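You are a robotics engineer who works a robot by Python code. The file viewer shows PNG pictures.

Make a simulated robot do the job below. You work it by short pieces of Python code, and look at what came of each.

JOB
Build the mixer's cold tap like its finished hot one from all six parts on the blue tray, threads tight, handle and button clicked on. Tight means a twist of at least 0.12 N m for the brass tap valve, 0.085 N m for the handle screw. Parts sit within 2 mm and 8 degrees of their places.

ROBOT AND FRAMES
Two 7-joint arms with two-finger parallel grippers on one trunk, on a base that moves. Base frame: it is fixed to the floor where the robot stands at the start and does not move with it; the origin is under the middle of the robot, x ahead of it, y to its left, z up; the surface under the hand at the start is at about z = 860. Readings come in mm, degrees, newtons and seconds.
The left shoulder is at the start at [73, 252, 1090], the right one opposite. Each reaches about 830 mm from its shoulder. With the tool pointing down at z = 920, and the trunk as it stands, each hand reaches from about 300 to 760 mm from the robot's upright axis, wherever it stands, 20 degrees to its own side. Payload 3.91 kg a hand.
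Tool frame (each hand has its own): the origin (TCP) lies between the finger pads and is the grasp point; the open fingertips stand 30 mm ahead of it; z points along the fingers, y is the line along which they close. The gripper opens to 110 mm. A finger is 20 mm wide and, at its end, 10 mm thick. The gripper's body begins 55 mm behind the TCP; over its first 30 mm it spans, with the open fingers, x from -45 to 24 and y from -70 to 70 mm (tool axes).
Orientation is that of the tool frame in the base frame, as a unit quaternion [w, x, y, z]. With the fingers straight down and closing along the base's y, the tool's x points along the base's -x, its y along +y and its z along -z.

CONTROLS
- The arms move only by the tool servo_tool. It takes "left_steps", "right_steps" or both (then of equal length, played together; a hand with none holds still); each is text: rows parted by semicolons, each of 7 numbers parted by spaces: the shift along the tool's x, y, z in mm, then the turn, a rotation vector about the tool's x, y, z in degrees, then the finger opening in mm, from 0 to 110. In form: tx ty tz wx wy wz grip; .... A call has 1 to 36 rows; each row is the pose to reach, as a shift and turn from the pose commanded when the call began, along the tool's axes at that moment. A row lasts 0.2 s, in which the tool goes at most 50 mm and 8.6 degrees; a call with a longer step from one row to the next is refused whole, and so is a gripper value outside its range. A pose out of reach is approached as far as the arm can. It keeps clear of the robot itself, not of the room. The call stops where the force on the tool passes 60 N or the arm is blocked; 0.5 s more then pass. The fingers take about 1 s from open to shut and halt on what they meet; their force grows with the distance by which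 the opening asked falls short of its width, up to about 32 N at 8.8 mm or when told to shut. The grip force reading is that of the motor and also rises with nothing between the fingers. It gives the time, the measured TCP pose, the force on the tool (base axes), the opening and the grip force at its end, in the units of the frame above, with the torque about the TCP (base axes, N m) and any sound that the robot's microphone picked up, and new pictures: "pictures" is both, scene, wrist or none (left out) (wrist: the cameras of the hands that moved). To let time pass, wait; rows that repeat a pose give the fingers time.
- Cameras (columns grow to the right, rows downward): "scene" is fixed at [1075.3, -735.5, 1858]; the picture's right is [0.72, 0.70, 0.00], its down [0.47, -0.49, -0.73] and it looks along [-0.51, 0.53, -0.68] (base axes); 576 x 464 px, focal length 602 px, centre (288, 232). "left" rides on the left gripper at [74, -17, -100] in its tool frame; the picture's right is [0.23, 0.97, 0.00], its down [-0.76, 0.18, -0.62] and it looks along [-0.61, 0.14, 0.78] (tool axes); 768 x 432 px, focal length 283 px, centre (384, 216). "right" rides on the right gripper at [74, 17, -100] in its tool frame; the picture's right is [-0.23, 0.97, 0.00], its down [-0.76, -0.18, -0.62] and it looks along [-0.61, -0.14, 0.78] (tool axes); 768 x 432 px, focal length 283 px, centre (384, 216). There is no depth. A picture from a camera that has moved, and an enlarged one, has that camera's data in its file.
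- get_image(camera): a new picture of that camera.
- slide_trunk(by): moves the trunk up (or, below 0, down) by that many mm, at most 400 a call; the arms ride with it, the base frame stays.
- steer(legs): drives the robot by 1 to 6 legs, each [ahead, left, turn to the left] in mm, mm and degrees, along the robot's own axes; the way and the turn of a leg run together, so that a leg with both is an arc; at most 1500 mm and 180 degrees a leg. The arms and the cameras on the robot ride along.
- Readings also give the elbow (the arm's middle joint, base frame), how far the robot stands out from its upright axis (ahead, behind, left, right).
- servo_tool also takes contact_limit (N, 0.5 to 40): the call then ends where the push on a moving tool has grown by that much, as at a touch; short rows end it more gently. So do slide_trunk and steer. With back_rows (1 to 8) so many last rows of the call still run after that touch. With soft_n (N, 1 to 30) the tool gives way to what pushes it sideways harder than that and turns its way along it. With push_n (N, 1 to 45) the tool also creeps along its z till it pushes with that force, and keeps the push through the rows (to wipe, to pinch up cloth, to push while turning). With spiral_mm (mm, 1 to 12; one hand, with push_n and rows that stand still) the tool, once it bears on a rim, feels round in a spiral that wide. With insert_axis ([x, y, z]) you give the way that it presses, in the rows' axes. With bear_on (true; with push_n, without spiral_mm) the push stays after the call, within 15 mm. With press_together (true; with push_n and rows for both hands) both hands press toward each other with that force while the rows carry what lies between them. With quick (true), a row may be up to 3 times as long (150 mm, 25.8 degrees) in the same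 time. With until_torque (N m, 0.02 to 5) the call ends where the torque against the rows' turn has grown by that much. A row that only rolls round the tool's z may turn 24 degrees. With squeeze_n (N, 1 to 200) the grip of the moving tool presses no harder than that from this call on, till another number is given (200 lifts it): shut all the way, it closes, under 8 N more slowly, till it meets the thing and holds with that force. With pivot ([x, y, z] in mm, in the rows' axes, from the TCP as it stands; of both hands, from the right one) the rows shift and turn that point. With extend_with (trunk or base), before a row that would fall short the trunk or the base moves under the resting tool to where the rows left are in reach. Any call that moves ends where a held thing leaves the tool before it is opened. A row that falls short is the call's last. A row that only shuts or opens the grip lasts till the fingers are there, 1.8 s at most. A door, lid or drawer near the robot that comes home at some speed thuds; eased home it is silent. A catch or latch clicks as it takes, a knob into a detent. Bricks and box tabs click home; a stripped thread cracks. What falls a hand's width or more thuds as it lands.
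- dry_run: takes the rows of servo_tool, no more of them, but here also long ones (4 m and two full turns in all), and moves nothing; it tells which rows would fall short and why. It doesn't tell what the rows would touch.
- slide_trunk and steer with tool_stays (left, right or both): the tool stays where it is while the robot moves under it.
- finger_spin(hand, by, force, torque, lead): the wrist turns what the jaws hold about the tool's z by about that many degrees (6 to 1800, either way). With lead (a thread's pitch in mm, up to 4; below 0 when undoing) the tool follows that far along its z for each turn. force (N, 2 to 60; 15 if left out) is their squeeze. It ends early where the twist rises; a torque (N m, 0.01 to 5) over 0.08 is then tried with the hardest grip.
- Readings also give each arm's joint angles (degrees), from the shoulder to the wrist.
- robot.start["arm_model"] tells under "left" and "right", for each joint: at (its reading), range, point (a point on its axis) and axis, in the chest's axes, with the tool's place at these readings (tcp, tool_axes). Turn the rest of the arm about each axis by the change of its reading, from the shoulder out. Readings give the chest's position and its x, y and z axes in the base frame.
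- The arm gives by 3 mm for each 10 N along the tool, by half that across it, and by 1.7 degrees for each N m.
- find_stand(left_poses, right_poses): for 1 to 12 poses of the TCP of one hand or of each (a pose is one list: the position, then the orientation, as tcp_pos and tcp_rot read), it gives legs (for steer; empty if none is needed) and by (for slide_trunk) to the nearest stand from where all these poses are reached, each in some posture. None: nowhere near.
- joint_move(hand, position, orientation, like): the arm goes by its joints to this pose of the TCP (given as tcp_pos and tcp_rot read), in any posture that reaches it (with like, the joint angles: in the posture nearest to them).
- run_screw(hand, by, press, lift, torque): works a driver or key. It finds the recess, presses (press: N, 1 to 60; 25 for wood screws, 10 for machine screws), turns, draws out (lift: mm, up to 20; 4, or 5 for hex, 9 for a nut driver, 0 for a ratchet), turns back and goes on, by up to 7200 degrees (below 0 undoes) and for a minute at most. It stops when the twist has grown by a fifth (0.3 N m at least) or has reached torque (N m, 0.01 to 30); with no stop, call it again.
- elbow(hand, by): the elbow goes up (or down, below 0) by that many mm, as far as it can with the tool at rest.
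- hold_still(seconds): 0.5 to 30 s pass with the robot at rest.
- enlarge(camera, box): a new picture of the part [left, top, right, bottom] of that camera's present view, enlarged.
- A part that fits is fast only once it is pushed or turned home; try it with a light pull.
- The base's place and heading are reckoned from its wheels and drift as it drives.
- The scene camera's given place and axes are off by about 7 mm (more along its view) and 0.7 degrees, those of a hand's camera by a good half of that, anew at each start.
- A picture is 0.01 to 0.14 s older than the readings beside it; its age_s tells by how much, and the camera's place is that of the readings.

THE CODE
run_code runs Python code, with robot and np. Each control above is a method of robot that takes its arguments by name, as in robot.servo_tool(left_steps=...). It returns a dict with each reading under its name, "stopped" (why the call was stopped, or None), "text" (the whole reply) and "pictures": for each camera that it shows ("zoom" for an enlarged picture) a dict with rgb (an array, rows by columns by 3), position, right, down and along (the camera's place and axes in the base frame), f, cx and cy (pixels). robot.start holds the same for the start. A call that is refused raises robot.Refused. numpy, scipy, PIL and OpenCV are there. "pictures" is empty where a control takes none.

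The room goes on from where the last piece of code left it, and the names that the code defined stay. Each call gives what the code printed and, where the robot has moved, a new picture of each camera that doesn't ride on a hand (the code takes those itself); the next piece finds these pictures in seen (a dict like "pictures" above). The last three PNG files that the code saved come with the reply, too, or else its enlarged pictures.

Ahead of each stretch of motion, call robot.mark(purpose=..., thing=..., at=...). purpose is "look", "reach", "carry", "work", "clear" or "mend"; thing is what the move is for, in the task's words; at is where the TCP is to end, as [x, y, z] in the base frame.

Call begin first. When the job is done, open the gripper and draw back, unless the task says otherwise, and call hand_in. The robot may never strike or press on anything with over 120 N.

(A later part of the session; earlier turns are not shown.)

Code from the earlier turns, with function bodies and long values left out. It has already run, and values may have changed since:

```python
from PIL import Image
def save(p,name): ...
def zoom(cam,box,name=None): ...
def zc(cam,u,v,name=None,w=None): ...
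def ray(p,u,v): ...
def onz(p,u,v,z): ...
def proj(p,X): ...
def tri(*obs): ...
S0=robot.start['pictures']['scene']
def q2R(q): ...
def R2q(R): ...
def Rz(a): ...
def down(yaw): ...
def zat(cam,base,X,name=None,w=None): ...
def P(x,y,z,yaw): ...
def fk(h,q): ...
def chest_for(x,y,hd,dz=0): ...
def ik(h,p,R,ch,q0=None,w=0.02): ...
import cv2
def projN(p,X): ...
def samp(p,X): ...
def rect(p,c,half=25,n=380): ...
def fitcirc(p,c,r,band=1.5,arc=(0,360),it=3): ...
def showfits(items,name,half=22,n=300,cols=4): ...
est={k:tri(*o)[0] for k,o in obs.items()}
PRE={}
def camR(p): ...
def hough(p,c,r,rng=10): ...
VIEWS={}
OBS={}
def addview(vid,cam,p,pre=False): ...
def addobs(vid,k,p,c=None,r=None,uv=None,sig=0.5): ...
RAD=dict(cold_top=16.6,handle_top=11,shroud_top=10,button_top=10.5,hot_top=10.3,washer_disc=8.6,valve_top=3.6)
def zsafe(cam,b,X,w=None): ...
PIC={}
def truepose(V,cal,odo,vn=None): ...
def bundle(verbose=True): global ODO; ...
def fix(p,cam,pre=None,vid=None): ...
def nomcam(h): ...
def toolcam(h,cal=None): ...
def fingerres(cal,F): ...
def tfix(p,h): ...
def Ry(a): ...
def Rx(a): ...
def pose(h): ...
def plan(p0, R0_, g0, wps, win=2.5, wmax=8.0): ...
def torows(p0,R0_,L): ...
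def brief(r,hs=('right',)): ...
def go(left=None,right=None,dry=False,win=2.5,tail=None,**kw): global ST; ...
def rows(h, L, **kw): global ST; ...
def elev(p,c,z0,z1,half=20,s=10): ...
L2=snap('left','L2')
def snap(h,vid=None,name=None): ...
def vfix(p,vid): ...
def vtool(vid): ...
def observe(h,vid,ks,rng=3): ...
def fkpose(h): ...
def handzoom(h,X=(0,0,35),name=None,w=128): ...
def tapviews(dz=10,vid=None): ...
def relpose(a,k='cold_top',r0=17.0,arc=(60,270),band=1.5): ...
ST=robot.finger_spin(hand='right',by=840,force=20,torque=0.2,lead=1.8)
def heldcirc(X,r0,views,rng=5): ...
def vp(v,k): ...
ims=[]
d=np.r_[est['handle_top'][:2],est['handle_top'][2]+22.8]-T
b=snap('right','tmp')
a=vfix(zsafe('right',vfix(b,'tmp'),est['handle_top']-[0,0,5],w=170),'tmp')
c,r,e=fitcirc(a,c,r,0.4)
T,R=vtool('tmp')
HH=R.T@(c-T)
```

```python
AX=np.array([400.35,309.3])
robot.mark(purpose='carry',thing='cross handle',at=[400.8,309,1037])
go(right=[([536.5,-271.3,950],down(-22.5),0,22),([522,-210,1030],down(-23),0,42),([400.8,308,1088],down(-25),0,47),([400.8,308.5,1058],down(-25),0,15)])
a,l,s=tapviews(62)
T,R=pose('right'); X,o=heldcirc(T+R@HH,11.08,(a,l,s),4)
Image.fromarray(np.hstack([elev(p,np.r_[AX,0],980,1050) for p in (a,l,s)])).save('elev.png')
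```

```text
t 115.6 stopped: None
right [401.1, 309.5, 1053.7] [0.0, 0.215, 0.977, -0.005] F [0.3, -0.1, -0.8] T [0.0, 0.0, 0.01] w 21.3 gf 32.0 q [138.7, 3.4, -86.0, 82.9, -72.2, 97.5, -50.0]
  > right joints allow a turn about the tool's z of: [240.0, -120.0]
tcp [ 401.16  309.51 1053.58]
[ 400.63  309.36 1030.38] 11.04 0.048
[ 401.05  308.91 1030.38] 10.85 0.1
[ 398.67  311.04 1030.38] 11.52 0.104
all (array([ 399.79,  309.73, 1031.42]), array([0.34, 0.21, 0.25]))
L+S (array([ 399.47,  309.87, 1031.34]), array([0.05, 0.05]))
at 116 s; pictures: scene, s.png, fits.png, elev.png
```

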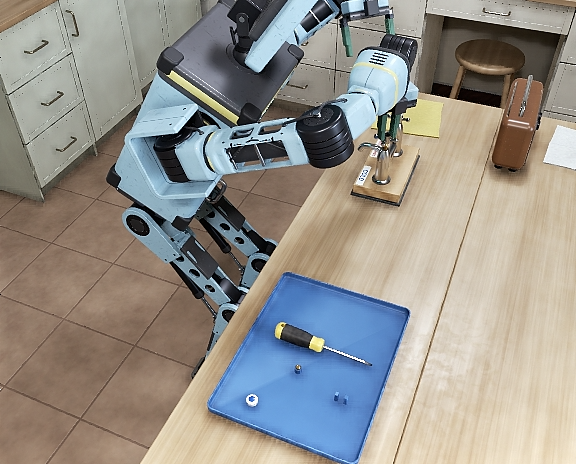

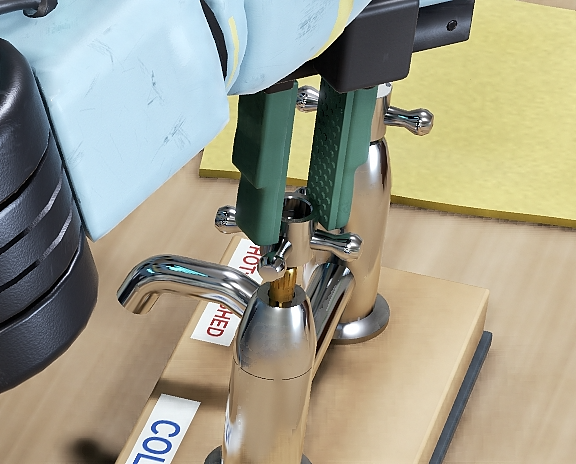

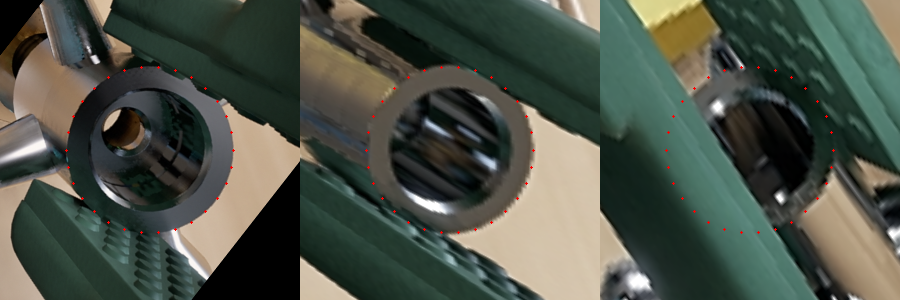

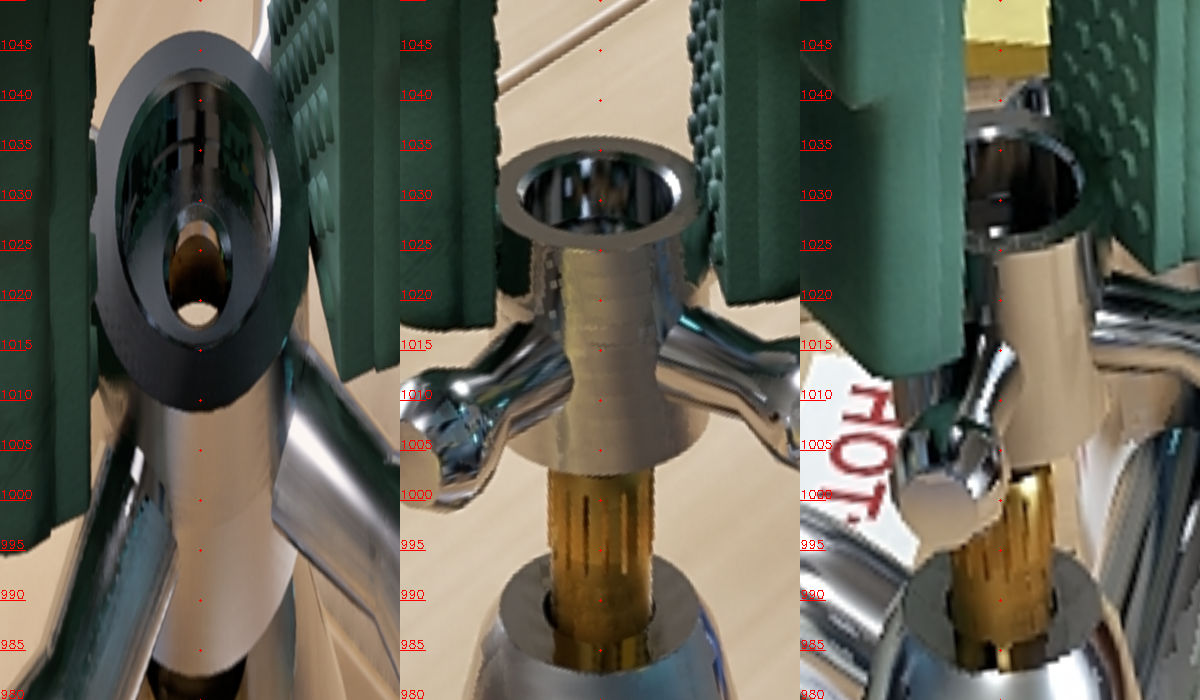

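```python
top=np.array([400.4,309.4,1030.7]); Tt=top-R@HH; Rt=down(-25); tgt=np.r_[AX,1030.7]-Rt@HH; d=tgt-Tt; print(d)
go(right=[(T+d+[0,0,-2],Rt,0,2),(T+d+[0,0,-19],Rt,0,1.5)],win=0.5,contact_limit=5)
a,l,s=tapviews(50)
T,R=pose('right'); X,o=heldcirc(T+R@HH,11.08,(a,l,s),3)
Image.fromarray(np.hstack([elev(p,np.r_[AX,0],970,1040) for p in (a,l,s)])).save('elev.png')
```

```text
[-0.06 -0.29  0.  ]
t 118.8 stopped: stopped in row 13 (right hand): the force on the tool changed by as much as was asked; the commanded pose now lies on the row's line, as far along as the tool got
right [400.4, 308.2, 1036.9] [0.0, 0.218, 0.976, 0.0] F [-0.3, 0.3, -1.4] T [-0.13, -0.06, -0.01] w 21.3 gf 32.1 q [137.2, 4.2, -86.8, 84.9, -73.7, 95.7, -48.8]
  > right joints allow a turn about the tool's z of: [240.0, -120.0]
  > heard: snap
  > stopped in row 13 (right hand): the force on the tool changed by as much as was asked; the commanded pose now lies on the row's line, as far along as the tool got
tcp [ 400.85  308.1  1036.07]
[ 400.24  308.23 1012.87] 11.07 0.033
[ 402.44  307.69 1012.87] 10.97 0.092
[ 398.93  310.42 1012.87] 11.42 0.099
all (array([ 399.94,  308.88, 1014.24]), array([0.35, 0.41, 0.12]))
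L+S (array([ 400.15,  308.91, 1014.27]), array([0.23, 0.23]))
at 119 s; pictures: scene, s.png, fits.png, elev.png
```

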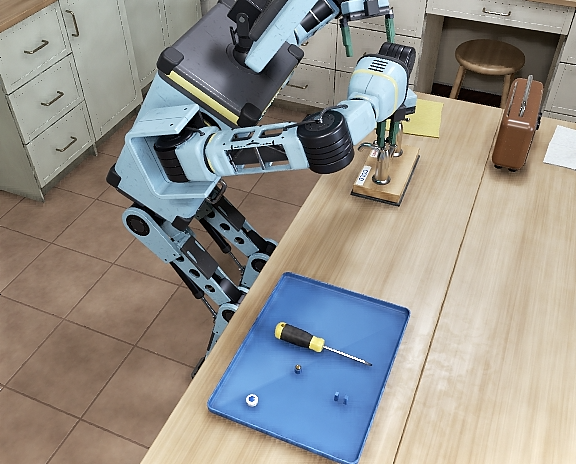

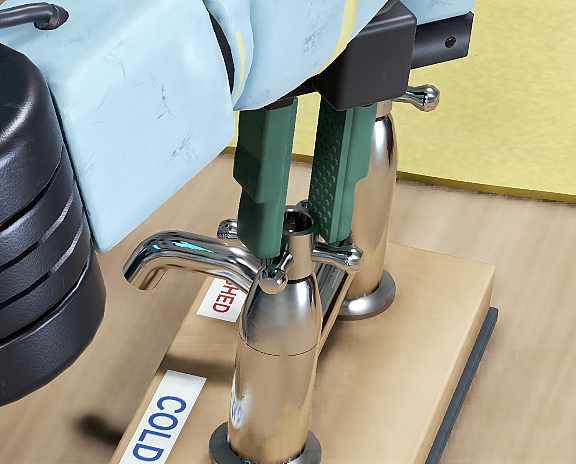

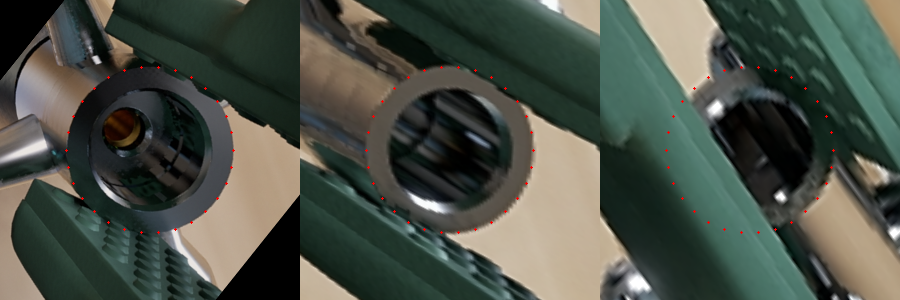

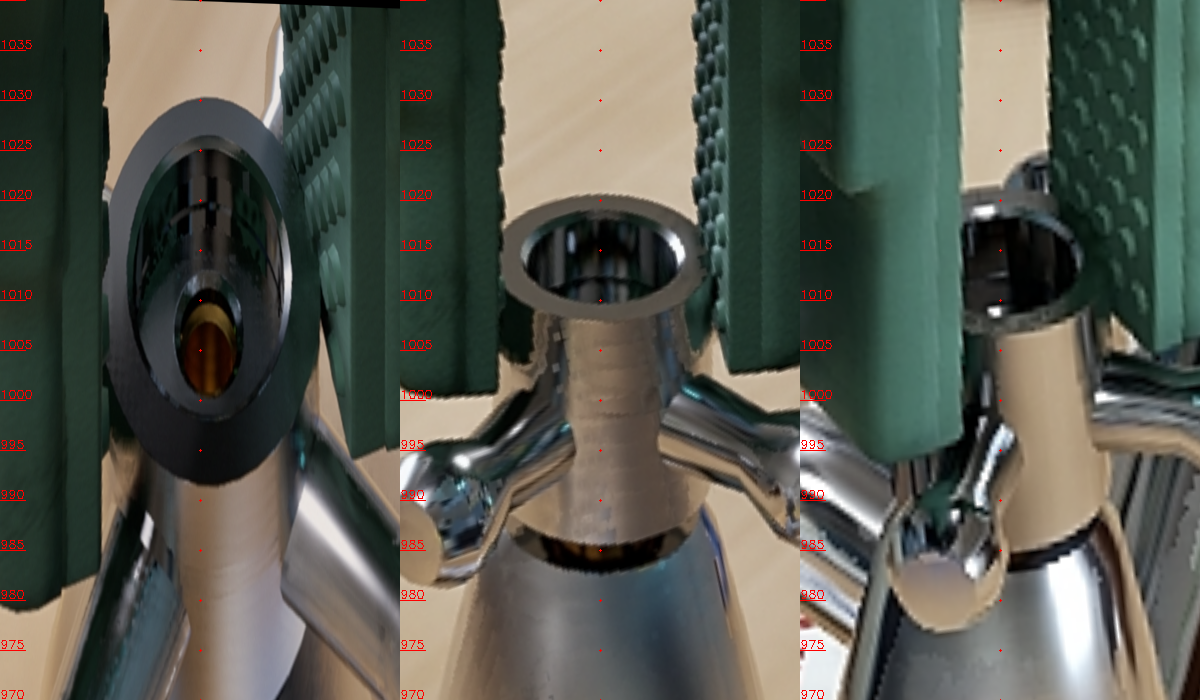

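```python
robot.mark(purpose='work',thing='cross handle',at=[400.6,308.3,1036])
def ltop(z=1014,r0=11.0):
    l=vfix(zsafe('left',vfix(L2,'L2'),np.r_[AX,z]),'L2'); c,r=hough(l,np.r_[AX,z],r0,5); c,r,e=fitcirc(l,c,r,0.5)
    o=l['position']; d=c-o; t=((AX-o[:2])@d[:2])/(d[:2]@d[:2]); print('  top by left cam',o+d*t,round(r,2),round(e,2)); return l
ltop()
rows('right',[(0,0.2,-1.5,0,0),(0,0.2,-3.2,0,0)]); ltop()
rows('right',[(0,0,2,0,0),(0,0,4.0,0,0)]); l=ltop()
```

```text
top by left cam [ 400.22  309.09 1014.41] 10.92 0.09
t 119.4 stopped: None
right [400.3, 308.2, 1036.9] [0.001, 0.218, 0.976, 0.0] F [3.1, -0.3, 7.6] T [-0.18, -0.05, 0.05] w 21.3 gf 32.0 q [137.1, 4.2, -86.8, 85.0, -73.8, 95.7, -48.7]
  > right joints allow a turn about the tool's z of: [240.0, -120.0]
  top by left cam [ 400.27  309.17 1014.09] 10.97 0.09
t 120.0 stopped: None
right [400.3, 308.2, 1036.9] [0.001, 0.218, 0.976, 0.0] F [2.3, 0.6, -2.8] T [-0.1, -0.11, 0.03] w 21.3 gf 32.3 q [137.2, 4.2, -86.8, 85.0, -73.8, 95.7, -48.7]
  > right joints allow a turn about the tool's z of: [240.0, -120.0]
  top by left cam [ 400.15  308.99 1014.51] 10.99 0.09
at 120 s; pictures: scene, 272_zoom.png, 275_zoom.png, 278_zoom.png
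```

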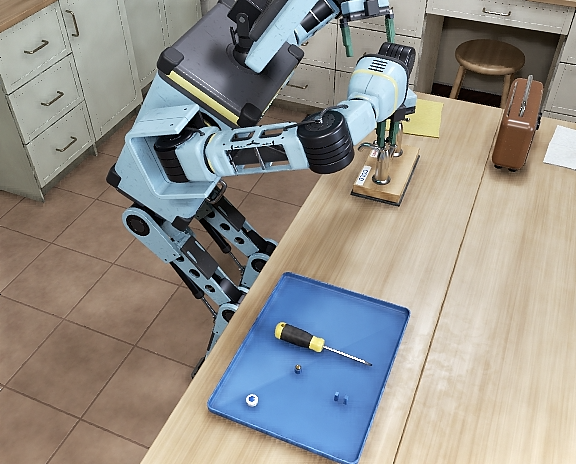

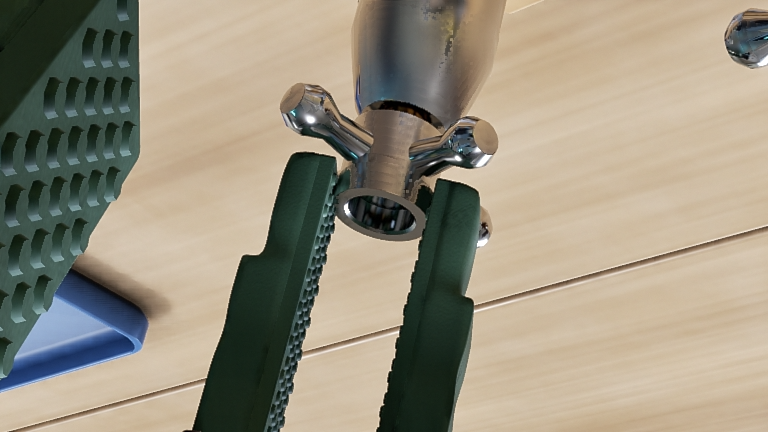

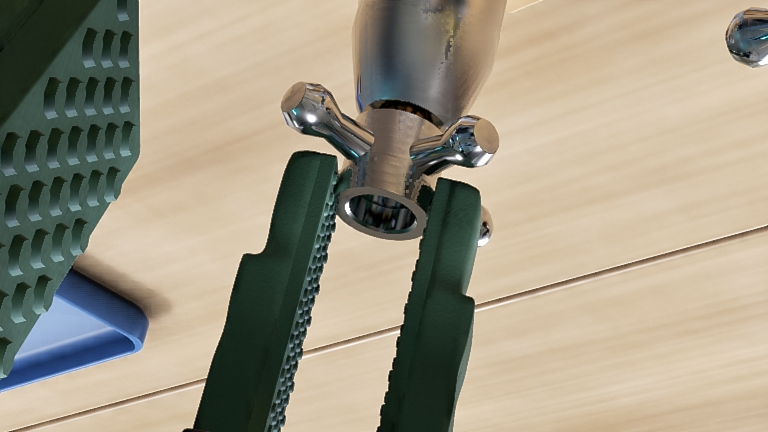

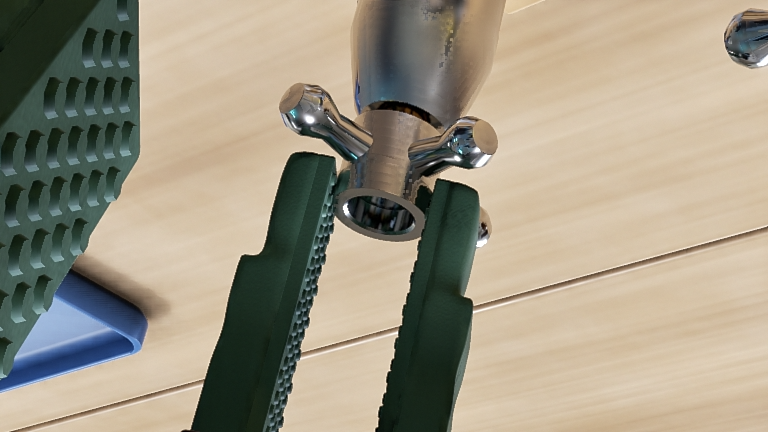

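```python
robot.mark(purpose='clear',thing='cross handle',at=[400.4,308.4,1036])
rows('right',[(0,0,-0.5,0,34),(0,0,-0.5,0,34)])
robot.mark(purpose='reach',thing='handle screw',at=[622.4,-249.5,904])
go(right=[([400.4,308.4,1066],down(-25),34,18),([415,250,1070],down(-27),32,42),([620,-243,975],down(-45),22,47),([622,-249.5,918],down(-45),22,22)])
b=snap('right','R9','r.png'); a=vfix(zsafe('right',vfix(b,'R9'),est['screw_top']),'R9'); save(a,'a.png'); PIC['R9','screw_top']=a; print(pose('right')[0])
Image.fromarray(np.hstack([elev(p,est['screw_top'],852,886,half=10,s=20) for p in (vfix(PRE['screw_top','scene'],'S'),vfix(PRE['screw_top','left'],'L0'),a)])).save('elev.png')
ltop();
```

```text
t 120.8 stopped: None
right [400.4, 309.1, 1037.9] [0.001, 0.218, 0.976, 0.0] F [-0.4, 0.3, -1.0] T [-0.01, -0.04, -0.03] w 34.2 gf 0.1 q [137.2, 4.1, -86.8, 85.0, -73.7, 95.7, -48.6]
  > right joints allow a turn about the tool's z of: [240.0, -120.0]
t 125.2 stopped: None
right [619.7, -248.8, 915.8] [0.001, 0.381, 0.924, 0.001] F [0.0, -0.1, 0.1] T [-0.01, -0.02, 0.02] w 22.2 gf 0.1 q [120.5, 85.2, -87.4, 97.2, -89.6, 92.7, -99.1]
  > right joints allow a turn about the tool's z of: [270.0, -70.0]
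[ 620.66 -248.87  915.12]
  top by left cam [ 400.33  309.26 1014.27] 11.0 0.07
at 125 s; pictures: scene, r.png, a.png, elev.png
```

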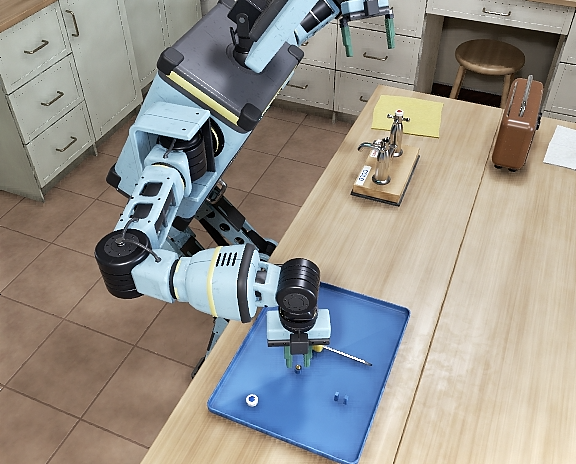

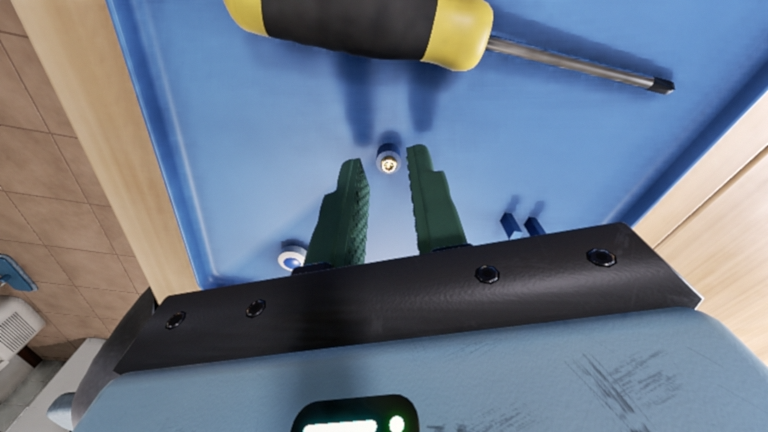

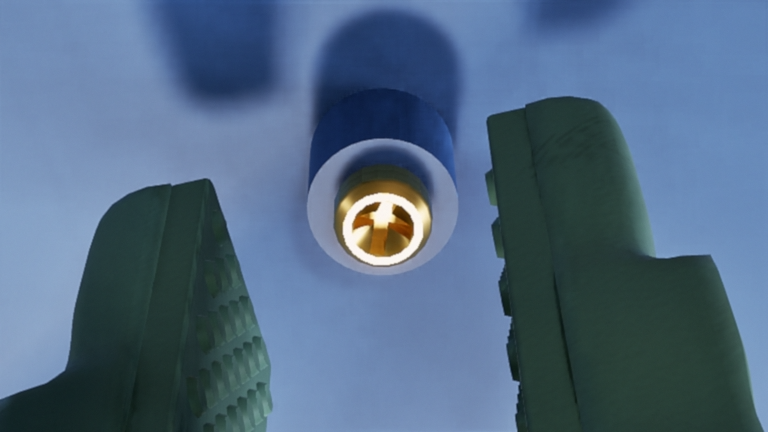

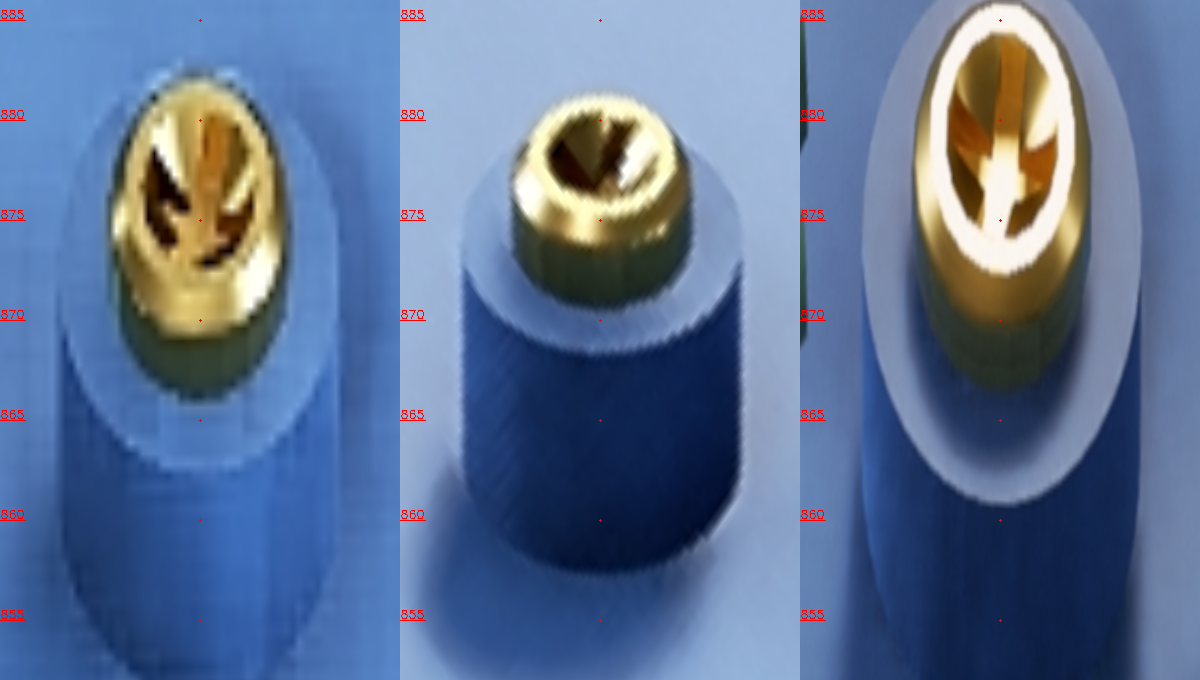

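```python
D9h=zoom('right',[215,0,505,163]); D9t=zc('right',640,80)
est['holder']=np.r_[est['screw_top'][:2],873.7]; RAD['holder']=7.0
for v,p in (('S',vfix(PRE['screw_top','scene'],'S')),('L0',vfix(PRE['screw_top','left'],'L0')),('R9',a)):
    c,r,e=fitcirc(p,est['holder'],7,0.5); print(v,c,r,e); addobs(v,'holder',p,c,r,sig=1.0)
bundle(False); T=vtool('R9')[0]; print(T,est['holder'])
d=est['holder']+[0,0,30.5]-T; print(d)
rows('right',[(d[0]*.8,d[1]*.8,d[2]*.45,0,19),(d[0],d[1],d[2]*.85,0,17),(d[0],d[1],d[2],0,17)])
b=snap('right','R10'); a=vfix(zsafe('right',vfix(b,'R10'),est['screw_top']),'R10')
s=vfix(zsafe('scene',fix(S0,'scene'),est['screw_top'],w=48),'S')
T,R=vtool('R10'); im=s['rgb'].copy()
for sy in (-1,1):
    for sx in (-1,1):
        u,v=proj(s,T+R@np.array([sx*9.7,sy*(ST['right_width']/2+.8),30])); cv2.circle(im,(int(u),int(v)),2,(255,0,0),-1)
Image.fromarray(im).save('s.png'); save(a,'a.png')
c,r,e=fitcirc(a,est['holder'],7,1.0); print(T,c,r,e,R.T@(c-T))
```

```text
S [ 622.72 -250.06  873.7 ] 7.015878188271492 0.07074398452492492
L0 [ 622.6  -249.93  873.7 ] 7.0294629537334705 0.07426642371209224
R9 [ 622.36 -249.7   873.7 ] 6.567284229546495 0.0760929170081388
[ 620.74 -248.9   915.4 ] [ 622.65 -250.04  873.26]
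[  1.91  -1.14 -11.63]
t 126.3 stopped: None
right [623.3, -249.9, 905.2] [-0.001, 0.381, 0.924, 0.0] F [-0.8, -0.2, 0.4] T [-0.01, 0.0, -0.02] w 16.0 gf 0.1 q [119.2, 85.0, -87.8, 96.6, -90.0, 90.9, -99.6]
  > right joints allow a turn about the tool's z of: [270.0, -70.0]
[ 623.5  -249.89  904.82] [ 623.31 -250.81  873.26] 7.083721529890983 0.014881357969090736 [-0.53 -0.76 31.56]
at 126 s; pictures: scene, s.png, a.png
```

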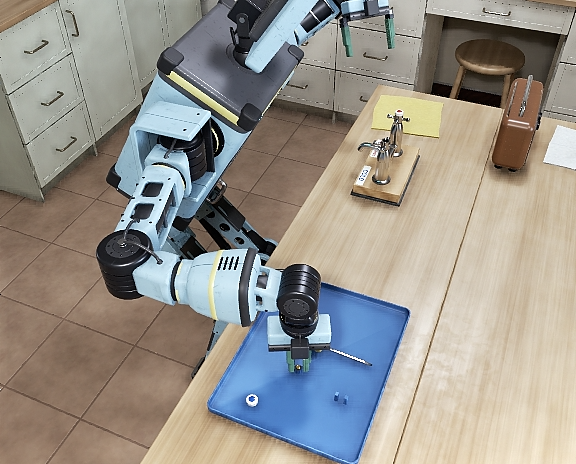

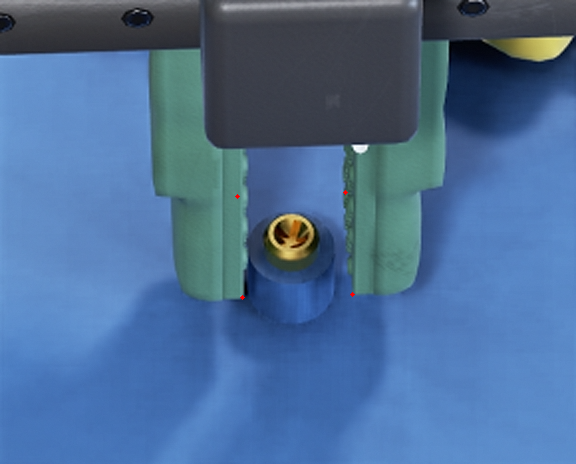

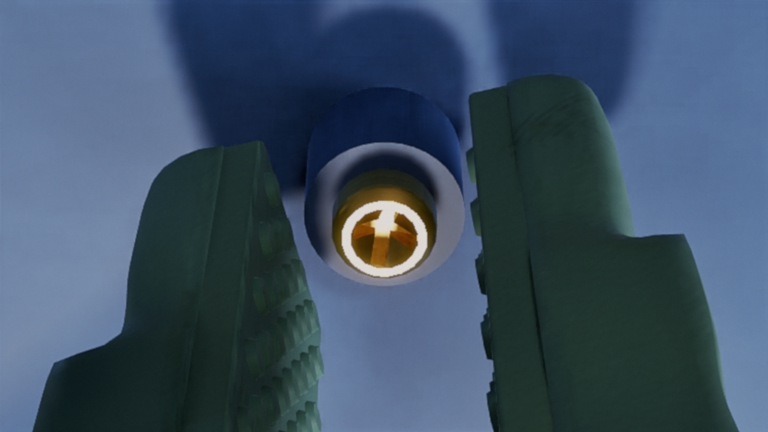

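```python
OBS.pop(('R9','holder')); addobs('R10','holder',a,c,r); bundle(False); print(vtool('R10')[0]-est['holder'],est['holder'])
rows('right',[(-0.4,-0.4,0,0,17),(-0.4,-0.4,0,0,0),(-0.4,-0.4,0,0,0)],squeeze_n=12)
a=handzoom('right',(0,0,30),'a.png'); s=vfix(zsafe('scene',fix(S0,'scene'),est['screw_top'],w=48),'S'); save(s,'s.png')
c,r=hough(a,[0,0,25.9],3.5,2); c,r,e=fitcirc(a,c,r,0.3); print(c,r,e); SC0=c
```

```text
[ 0.43  0.53 30.76] [ 622.85 -250.18  873.85]
t 127.4 stopped: None
right [622.0, -250.6, 904.4] [-0.001, 0.381, 0.924, 0.0] F [-0.5, -0.6, 0.8] T [0.0, -0.03, 0.0] w 8.0 gf 14.0 q [119.2, 85.1, -87.8, 96.7, -90.0, 90.9, -99.6]
  > left_mean force: [0.1, -0.31, -0.53]
  > right_mean force: [-0.41, 0.35, 0.36]
  > right joints allow a turn about the tool's z of: [270.0, -70.0]
[ 0.89  0.11 25.9 ] 3.2377718355293963 0.05744972783781588
at 127 s; pictures: scene, a.png, s.png
```

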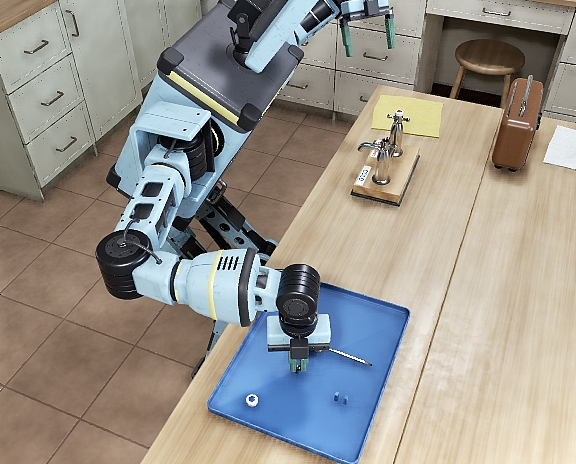

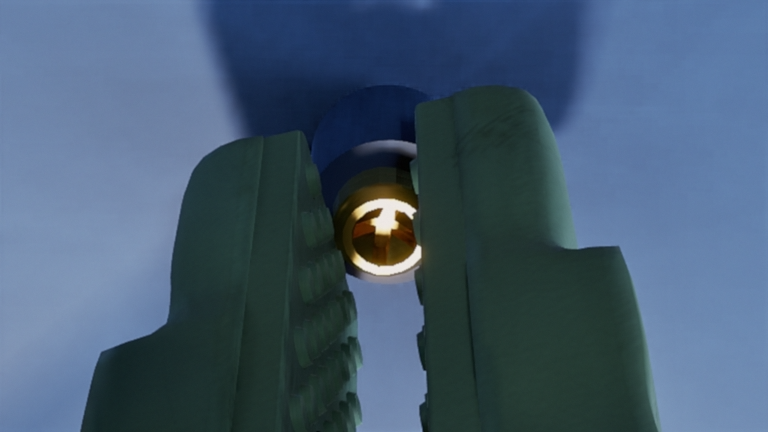

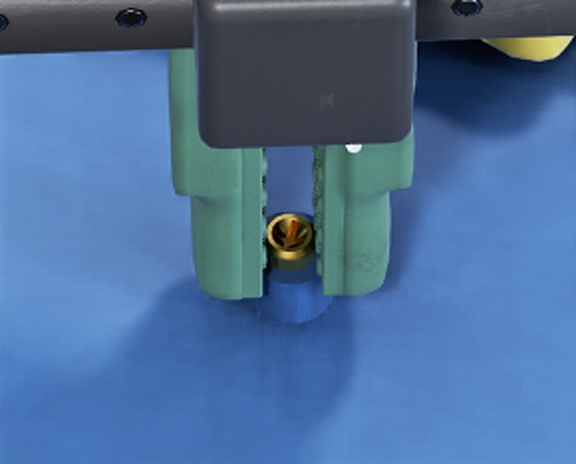

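```python
robot.mark(purpose='carry',thing='handle screw',at=[400.6,309,1045])
T,R=pose('right')
go(right=[(T+[0,0,18],R,0,8),(T+[0,0,55],down(-45),0,22),([598,-180,1040],down(-45),0,42),([400.7,309,1092],down(-45),0,45),([400.7,309,1065],down(-45),0,14)])
a,l,s=tapviews(68,'R11')
Image.fromarray(np.hstack([elev(p,np.r_[AX,0],1000,1048,half=14,s=15) for p in (a,l,s)])).save('elev.png')
```

```text
t 132.3 stopped: None
right [403.5, 310.4, 1066.8] [-0.002, 0.386, 0.922, 0.001] F [-0.2, -0.4, -1.0] T [0.01, 0.03, -0.01] w 8.0 gf 13.7 q [139.5, 3.4, -85.2, 81.7, -71.8, 98.1, -30.2]
  > right joints allow a turn about the tool's z of: [220.0, -140.0]
tcp [ 403.2   310.7  1066.17]
at 132 s; pictures: scene, zz.png, s.png, elev.png
```

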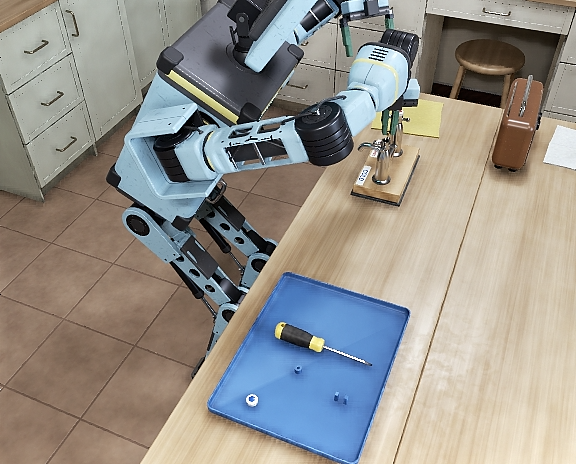

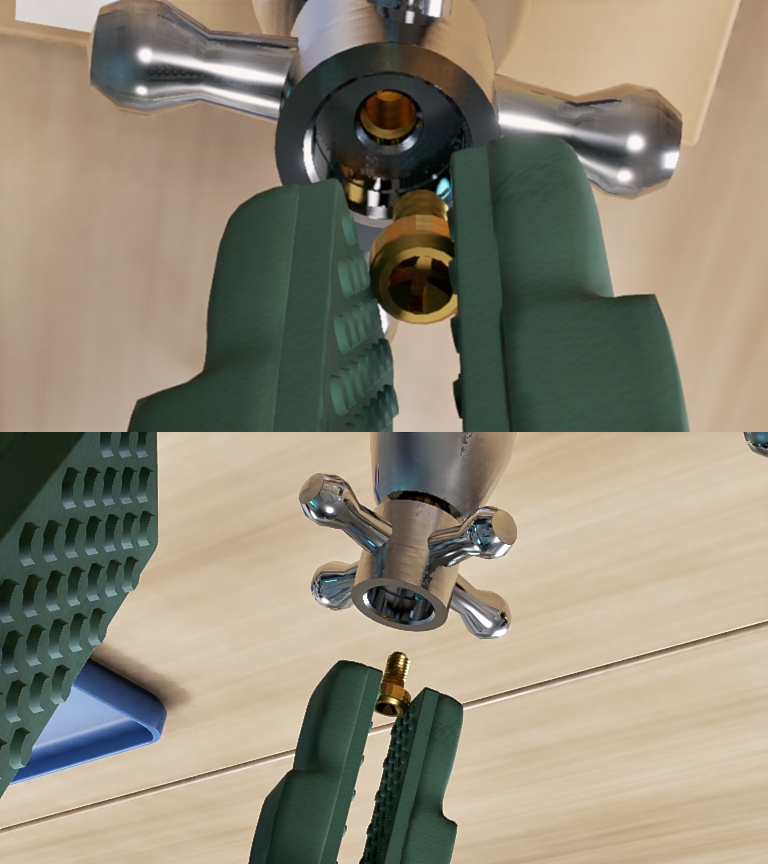

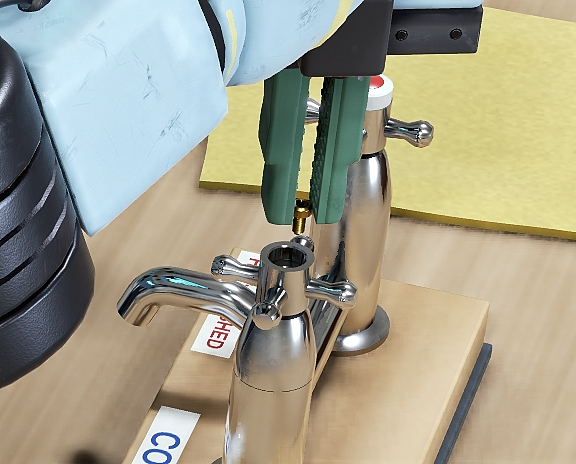

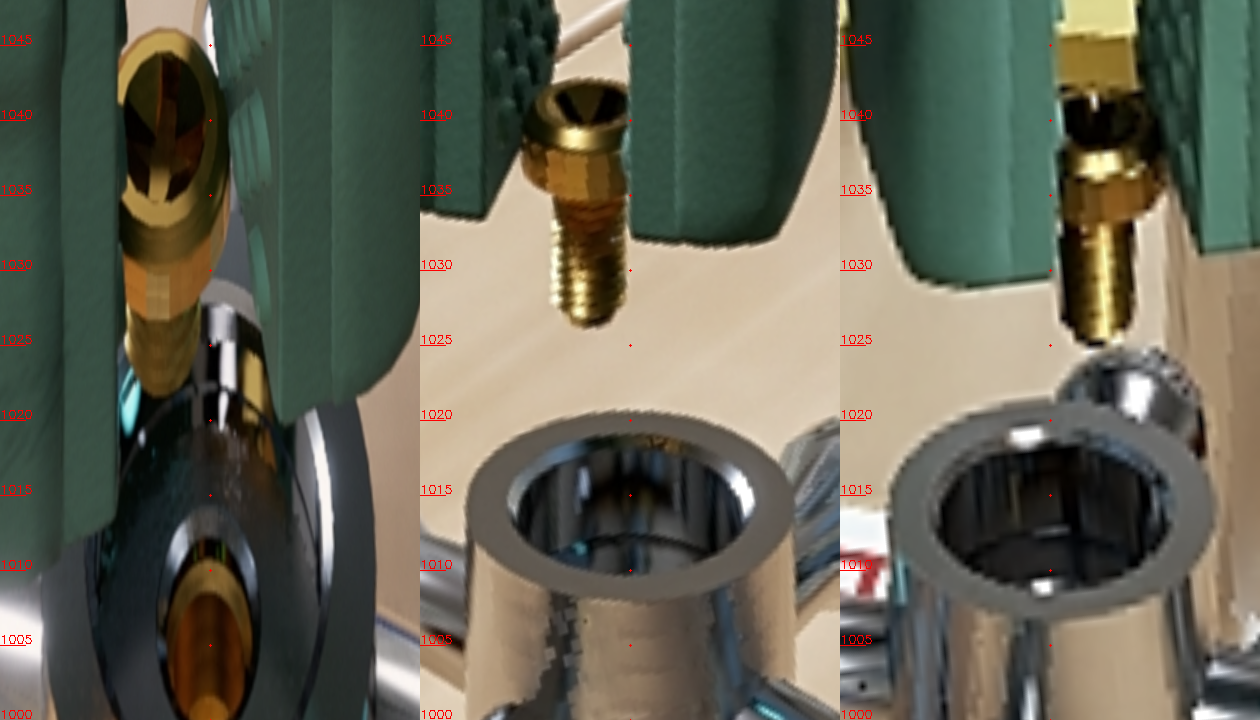

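```python
VIEWS.pop('R11')
def epx(p,c,off,z):
    d=np.array(c[:2])-p['position'][:2]; d/=np.linalg.norm(d); e=np.array([d[1],-d[0]])
    return (p,*proj(p,np.r_[np.array(c[:2])+e*off,z]))
head=tri(epx(l,AX,-2.8,1041.1),epx(s,AX,3.3,1040.0)); tip=tri(epx(l,AX,-2.8,1026.2+1.0),epx(s,AX,3.2,1025.0+1.3))
print(head,tip)
X,o=heldcirc(np.r_[AX,1014.3],11.0,(l,s),2)
T,R=pose('right'); c,r,e=fitcirc(a,np.r_[AX,1014.3],11.05,1.0,arc=(50,215)); print('R: handle',c,r,'screw',T+R@SC0)
d=X[:2]-0.5*(head[0]+tip[0])[:2]; print(d, c[:2]-(T+R@SC0)[:2])
```

```text
(array([ 403.32,  310.75, 1040.24]), array([0.01, 0.01])) (array([ 403.12,  310.88, 1026.4 ]), array([0.01, 0.01]))
[ 400.57  309.13 1014.3 ] 10.97 0.063
[ 400.67  308.99 1014.3 ] 11.04 0.086
all (array([ 400.63,  309.08, 1014.25]), array([0.02, 0.02]))
R: handle [ 400.26  309.57 1014.3 ] 10.985205815406502 screw [ 402.59  311.52 1040.27]
[-2.59 -1.73] [-2.33 -1.95]
at 132 s; pictures: fits.png
```

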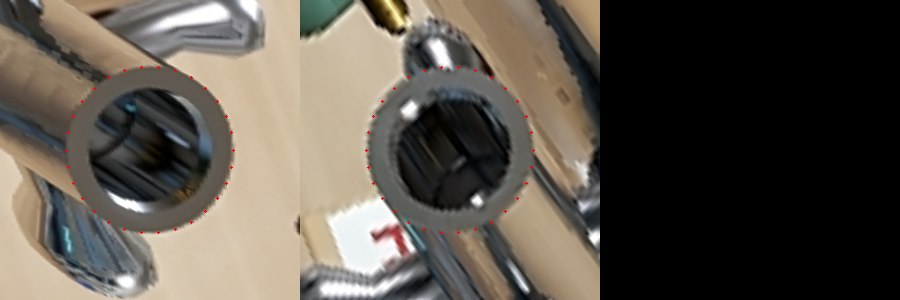

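```python
AX=np.array([400.6,309.1])
rows('right',[(-1.8,-1.3,-3,0,0),(-2.5,-1.8,-8,0,0),(-2.5,-1.8,-13,0,0),(-2.5,-1.8,-16.5,0,0)])
a,l,s=tapviews(62)
Image.fromarray(np.hstack([elev(p,np.r_[AX,0],990,1038,half=14,s=15) for p in (a,l,s)])).save('elev.png')
T,R=pose('right'); c,r,e=fitcirc(a,np.r_[AX,1014.3],11.05,1.0,arc=(50,215)); print('R: handle',c,r,'screw',T+R@SC0)
```

```text
t 133.4 stopped: None
right [401.3, 307.2, 1051.3] [-0.001, 0.385, 0.923, 0.002] F [-0.1, -0.5, 0.3] T [0.03, 0.0, 0.0] w 8.0 gf 13.5 q [139.0, 4.3, -87.0, 84.2, -71.9, 95.8, -29.3]
  > right joints allow a turn about the tool's z of: [220.0, -140.0]
tcp [ 401.3   307.23 1050.24]
R: handle [ 399.96  308.96 1014.3 ] 10.790180810254903 screw [ 400.73  308.05 1024.35]
at 133 s; pictures: scene, zz.png, s.png, elev.png
```

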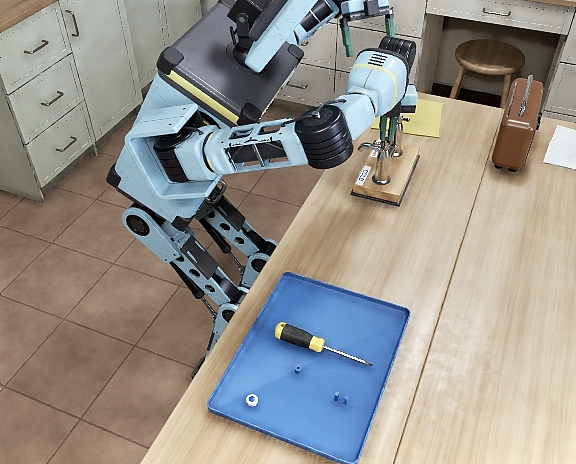

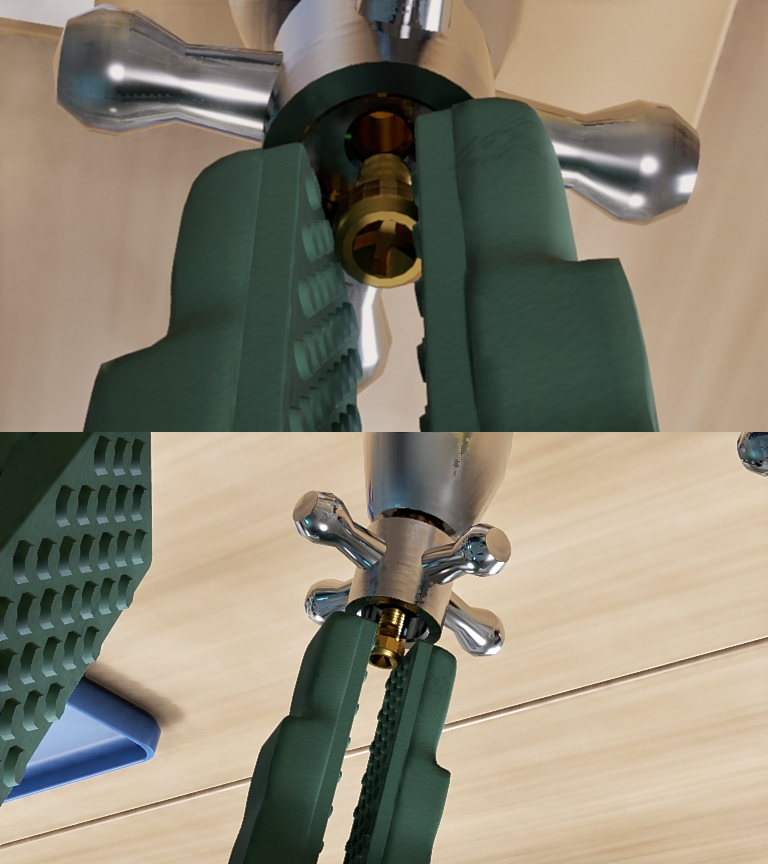

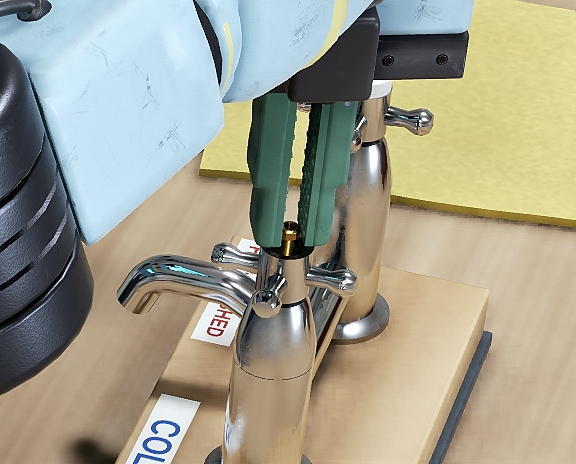

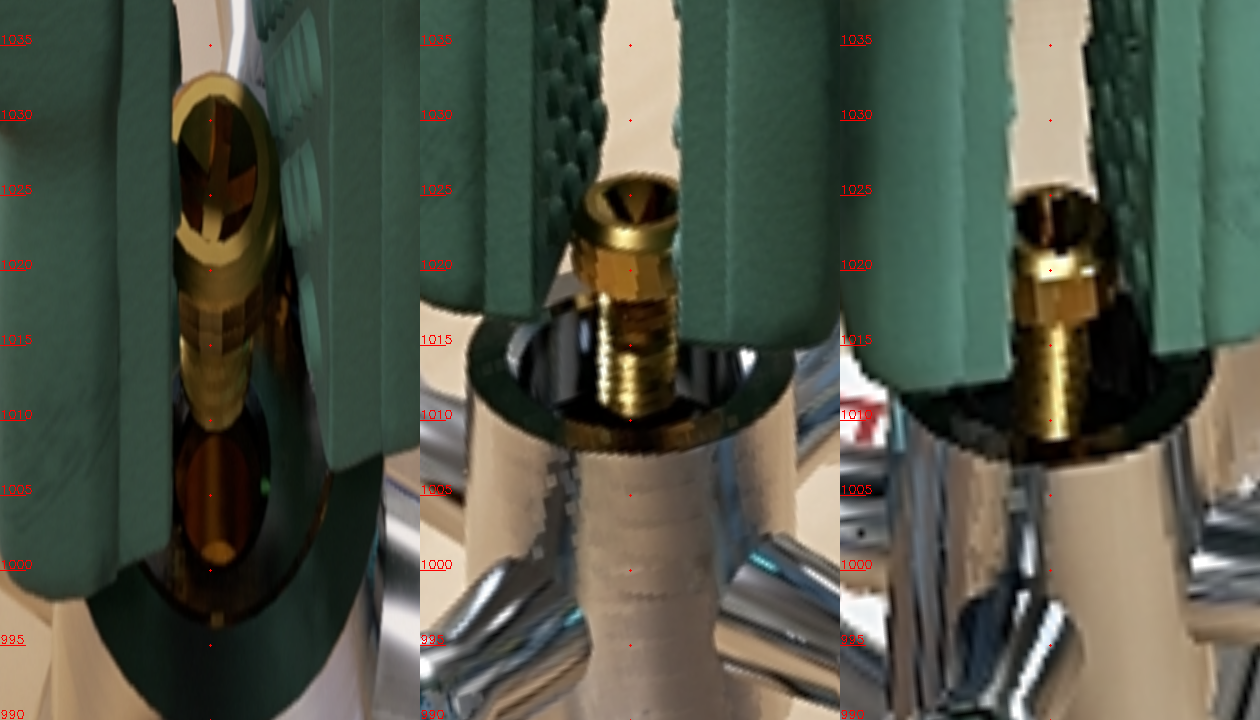

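```python
rows('right',[(-0.35,0.5,-z,0,0) for z in (0.8,1.8,2.8,3.8,4.6,5.3)],contact_limit=2.5)
a,l,s=tapviews(60)
Image.fromarray(np.hstack([elev(p,np.r_[AX,0],990,1038,half=14,s=15) for p in (a,l,s)])).save('elev.png')
```

```text
t 134.9 stopped: None
right [401.1, 307.7, 1045.9] [-0.002, 0.385, 0.923, 0.002] F [-0.3, -0.1, -0.2] T [0.03, 0.02, 0.01] w 8.0 gf 13.7 q [138.6, 4.3, -87.2, 84.4, -72.2, 95.4, -29.2]
  > right joints allow a turn about the tool's z of: [220.0, -140.0]
tcp [ 401.68  307.92 1046.2 ]
at 135 s; pictures: scene, zz.png, s.png, elev.png
```

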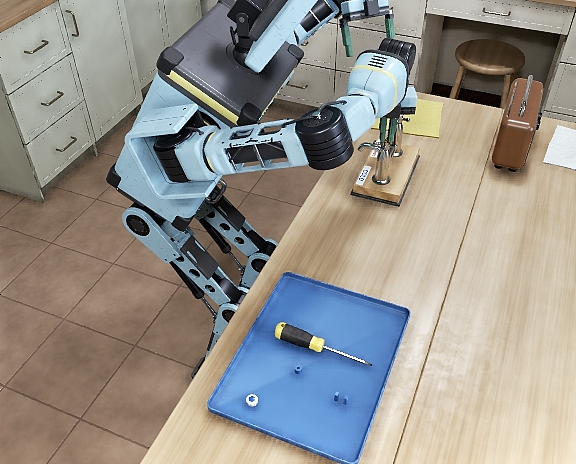

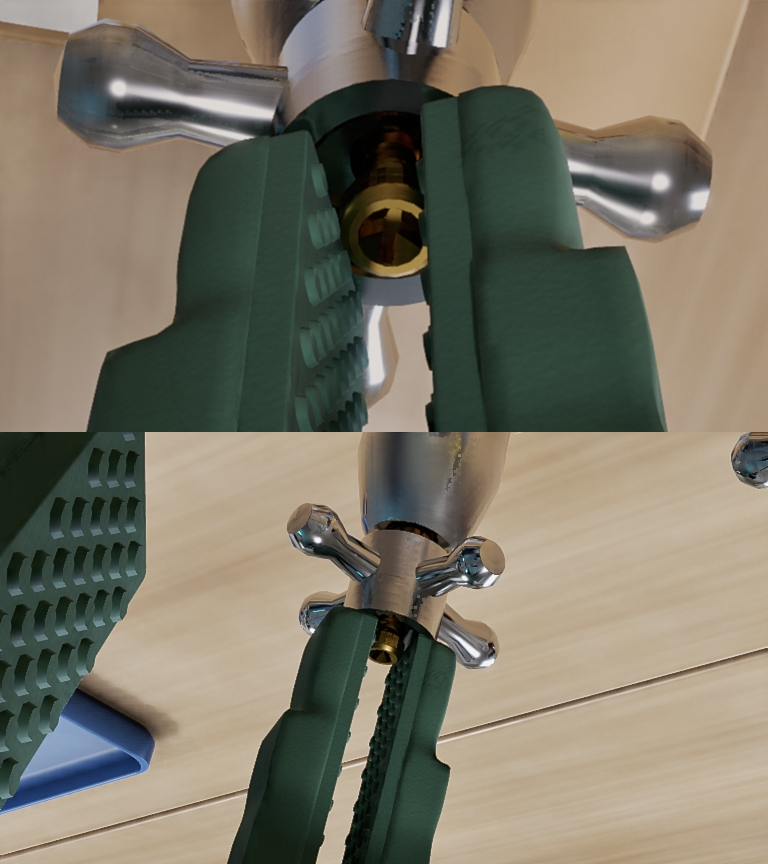

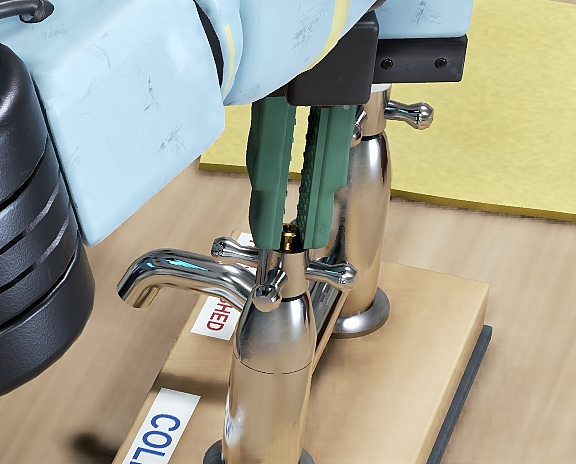

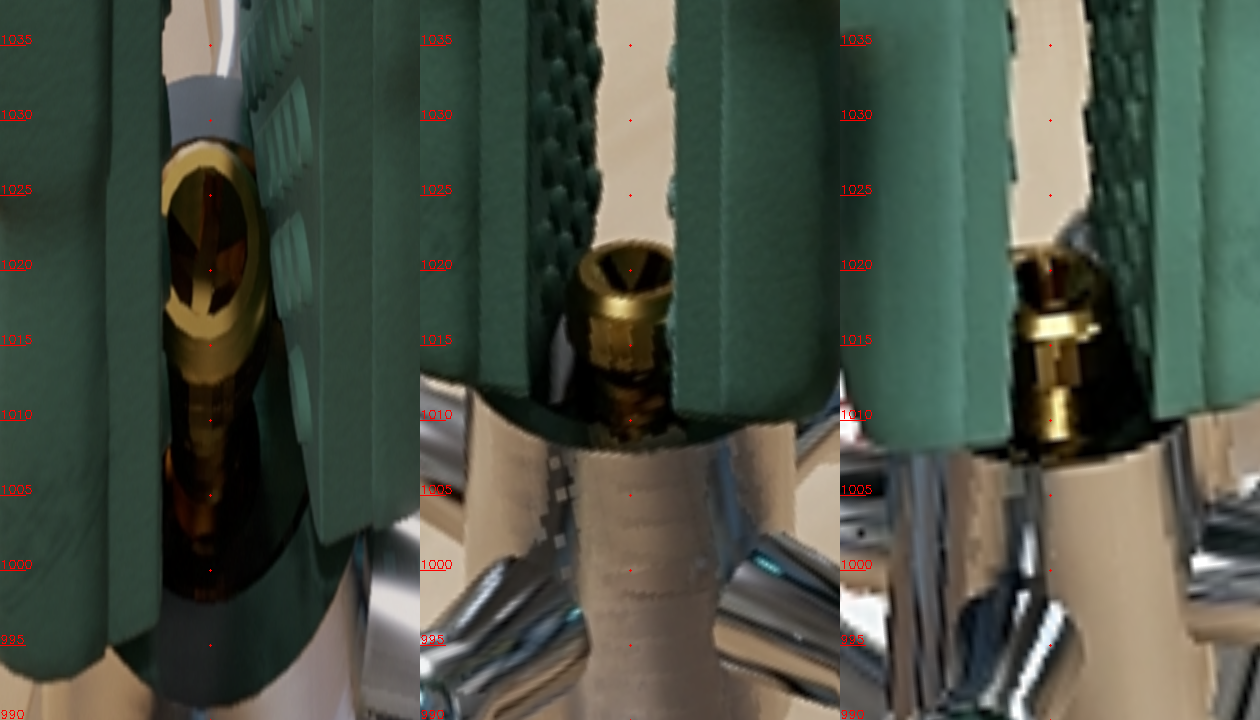

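```python
rows('right',[(0,0,-z,0,0) for z in (0.6,1.2)],contact_limit=2.5)
robot.mark(purpose='clear',thing='handle screw',at=[401,308,1044.5])
rows('right',[(0,0,0,0,18)])
a,l,s=tapviews(58)
Image.fromarray(np.hstack([elev(p,np.r_[AX,0],990,1038,half=14,s=15) for p in (a,l,s)])).save('elev.png')
```

```text
t 135.6 stopped: None
right [400.6, 309.1, 1046.2] [-0.002, 0.386, 0.923, 0.001] F [0.0, -0.3, 1.3] T [-0.03, 0.04, 0.02] w 8.0 gf 13.3 q [138.5, 4.2, -87.3, 84.3, -72.3, 95.4, -29.2]
  > right joints allow a turn about the tool's z of: [220.0, -140.0]
t 136.1 stopped: None
right [400.7, 309.1, 1046.2] [-0.002, 0.386, 0.923, 0.001] F [0.7, 0.4, 0.4] T [0.0, 0.01, -0.01] w 18.2 gf 0.1 q [138.5, 4.2, -87.3, 84.3, -72.3, 95.4, -29.2]
  > left_mean force: [0.15, 0.19, -0.1]
  > right_mean force: [-0.04, 0.06, 0.3]
  > right joints allow a turn about the tool's z of: [220.0, -140.0]
tcp [ 401.56  308.54 1045.75]
at 136 s; pictures: scene, zz.png, s.png, elev.png
```

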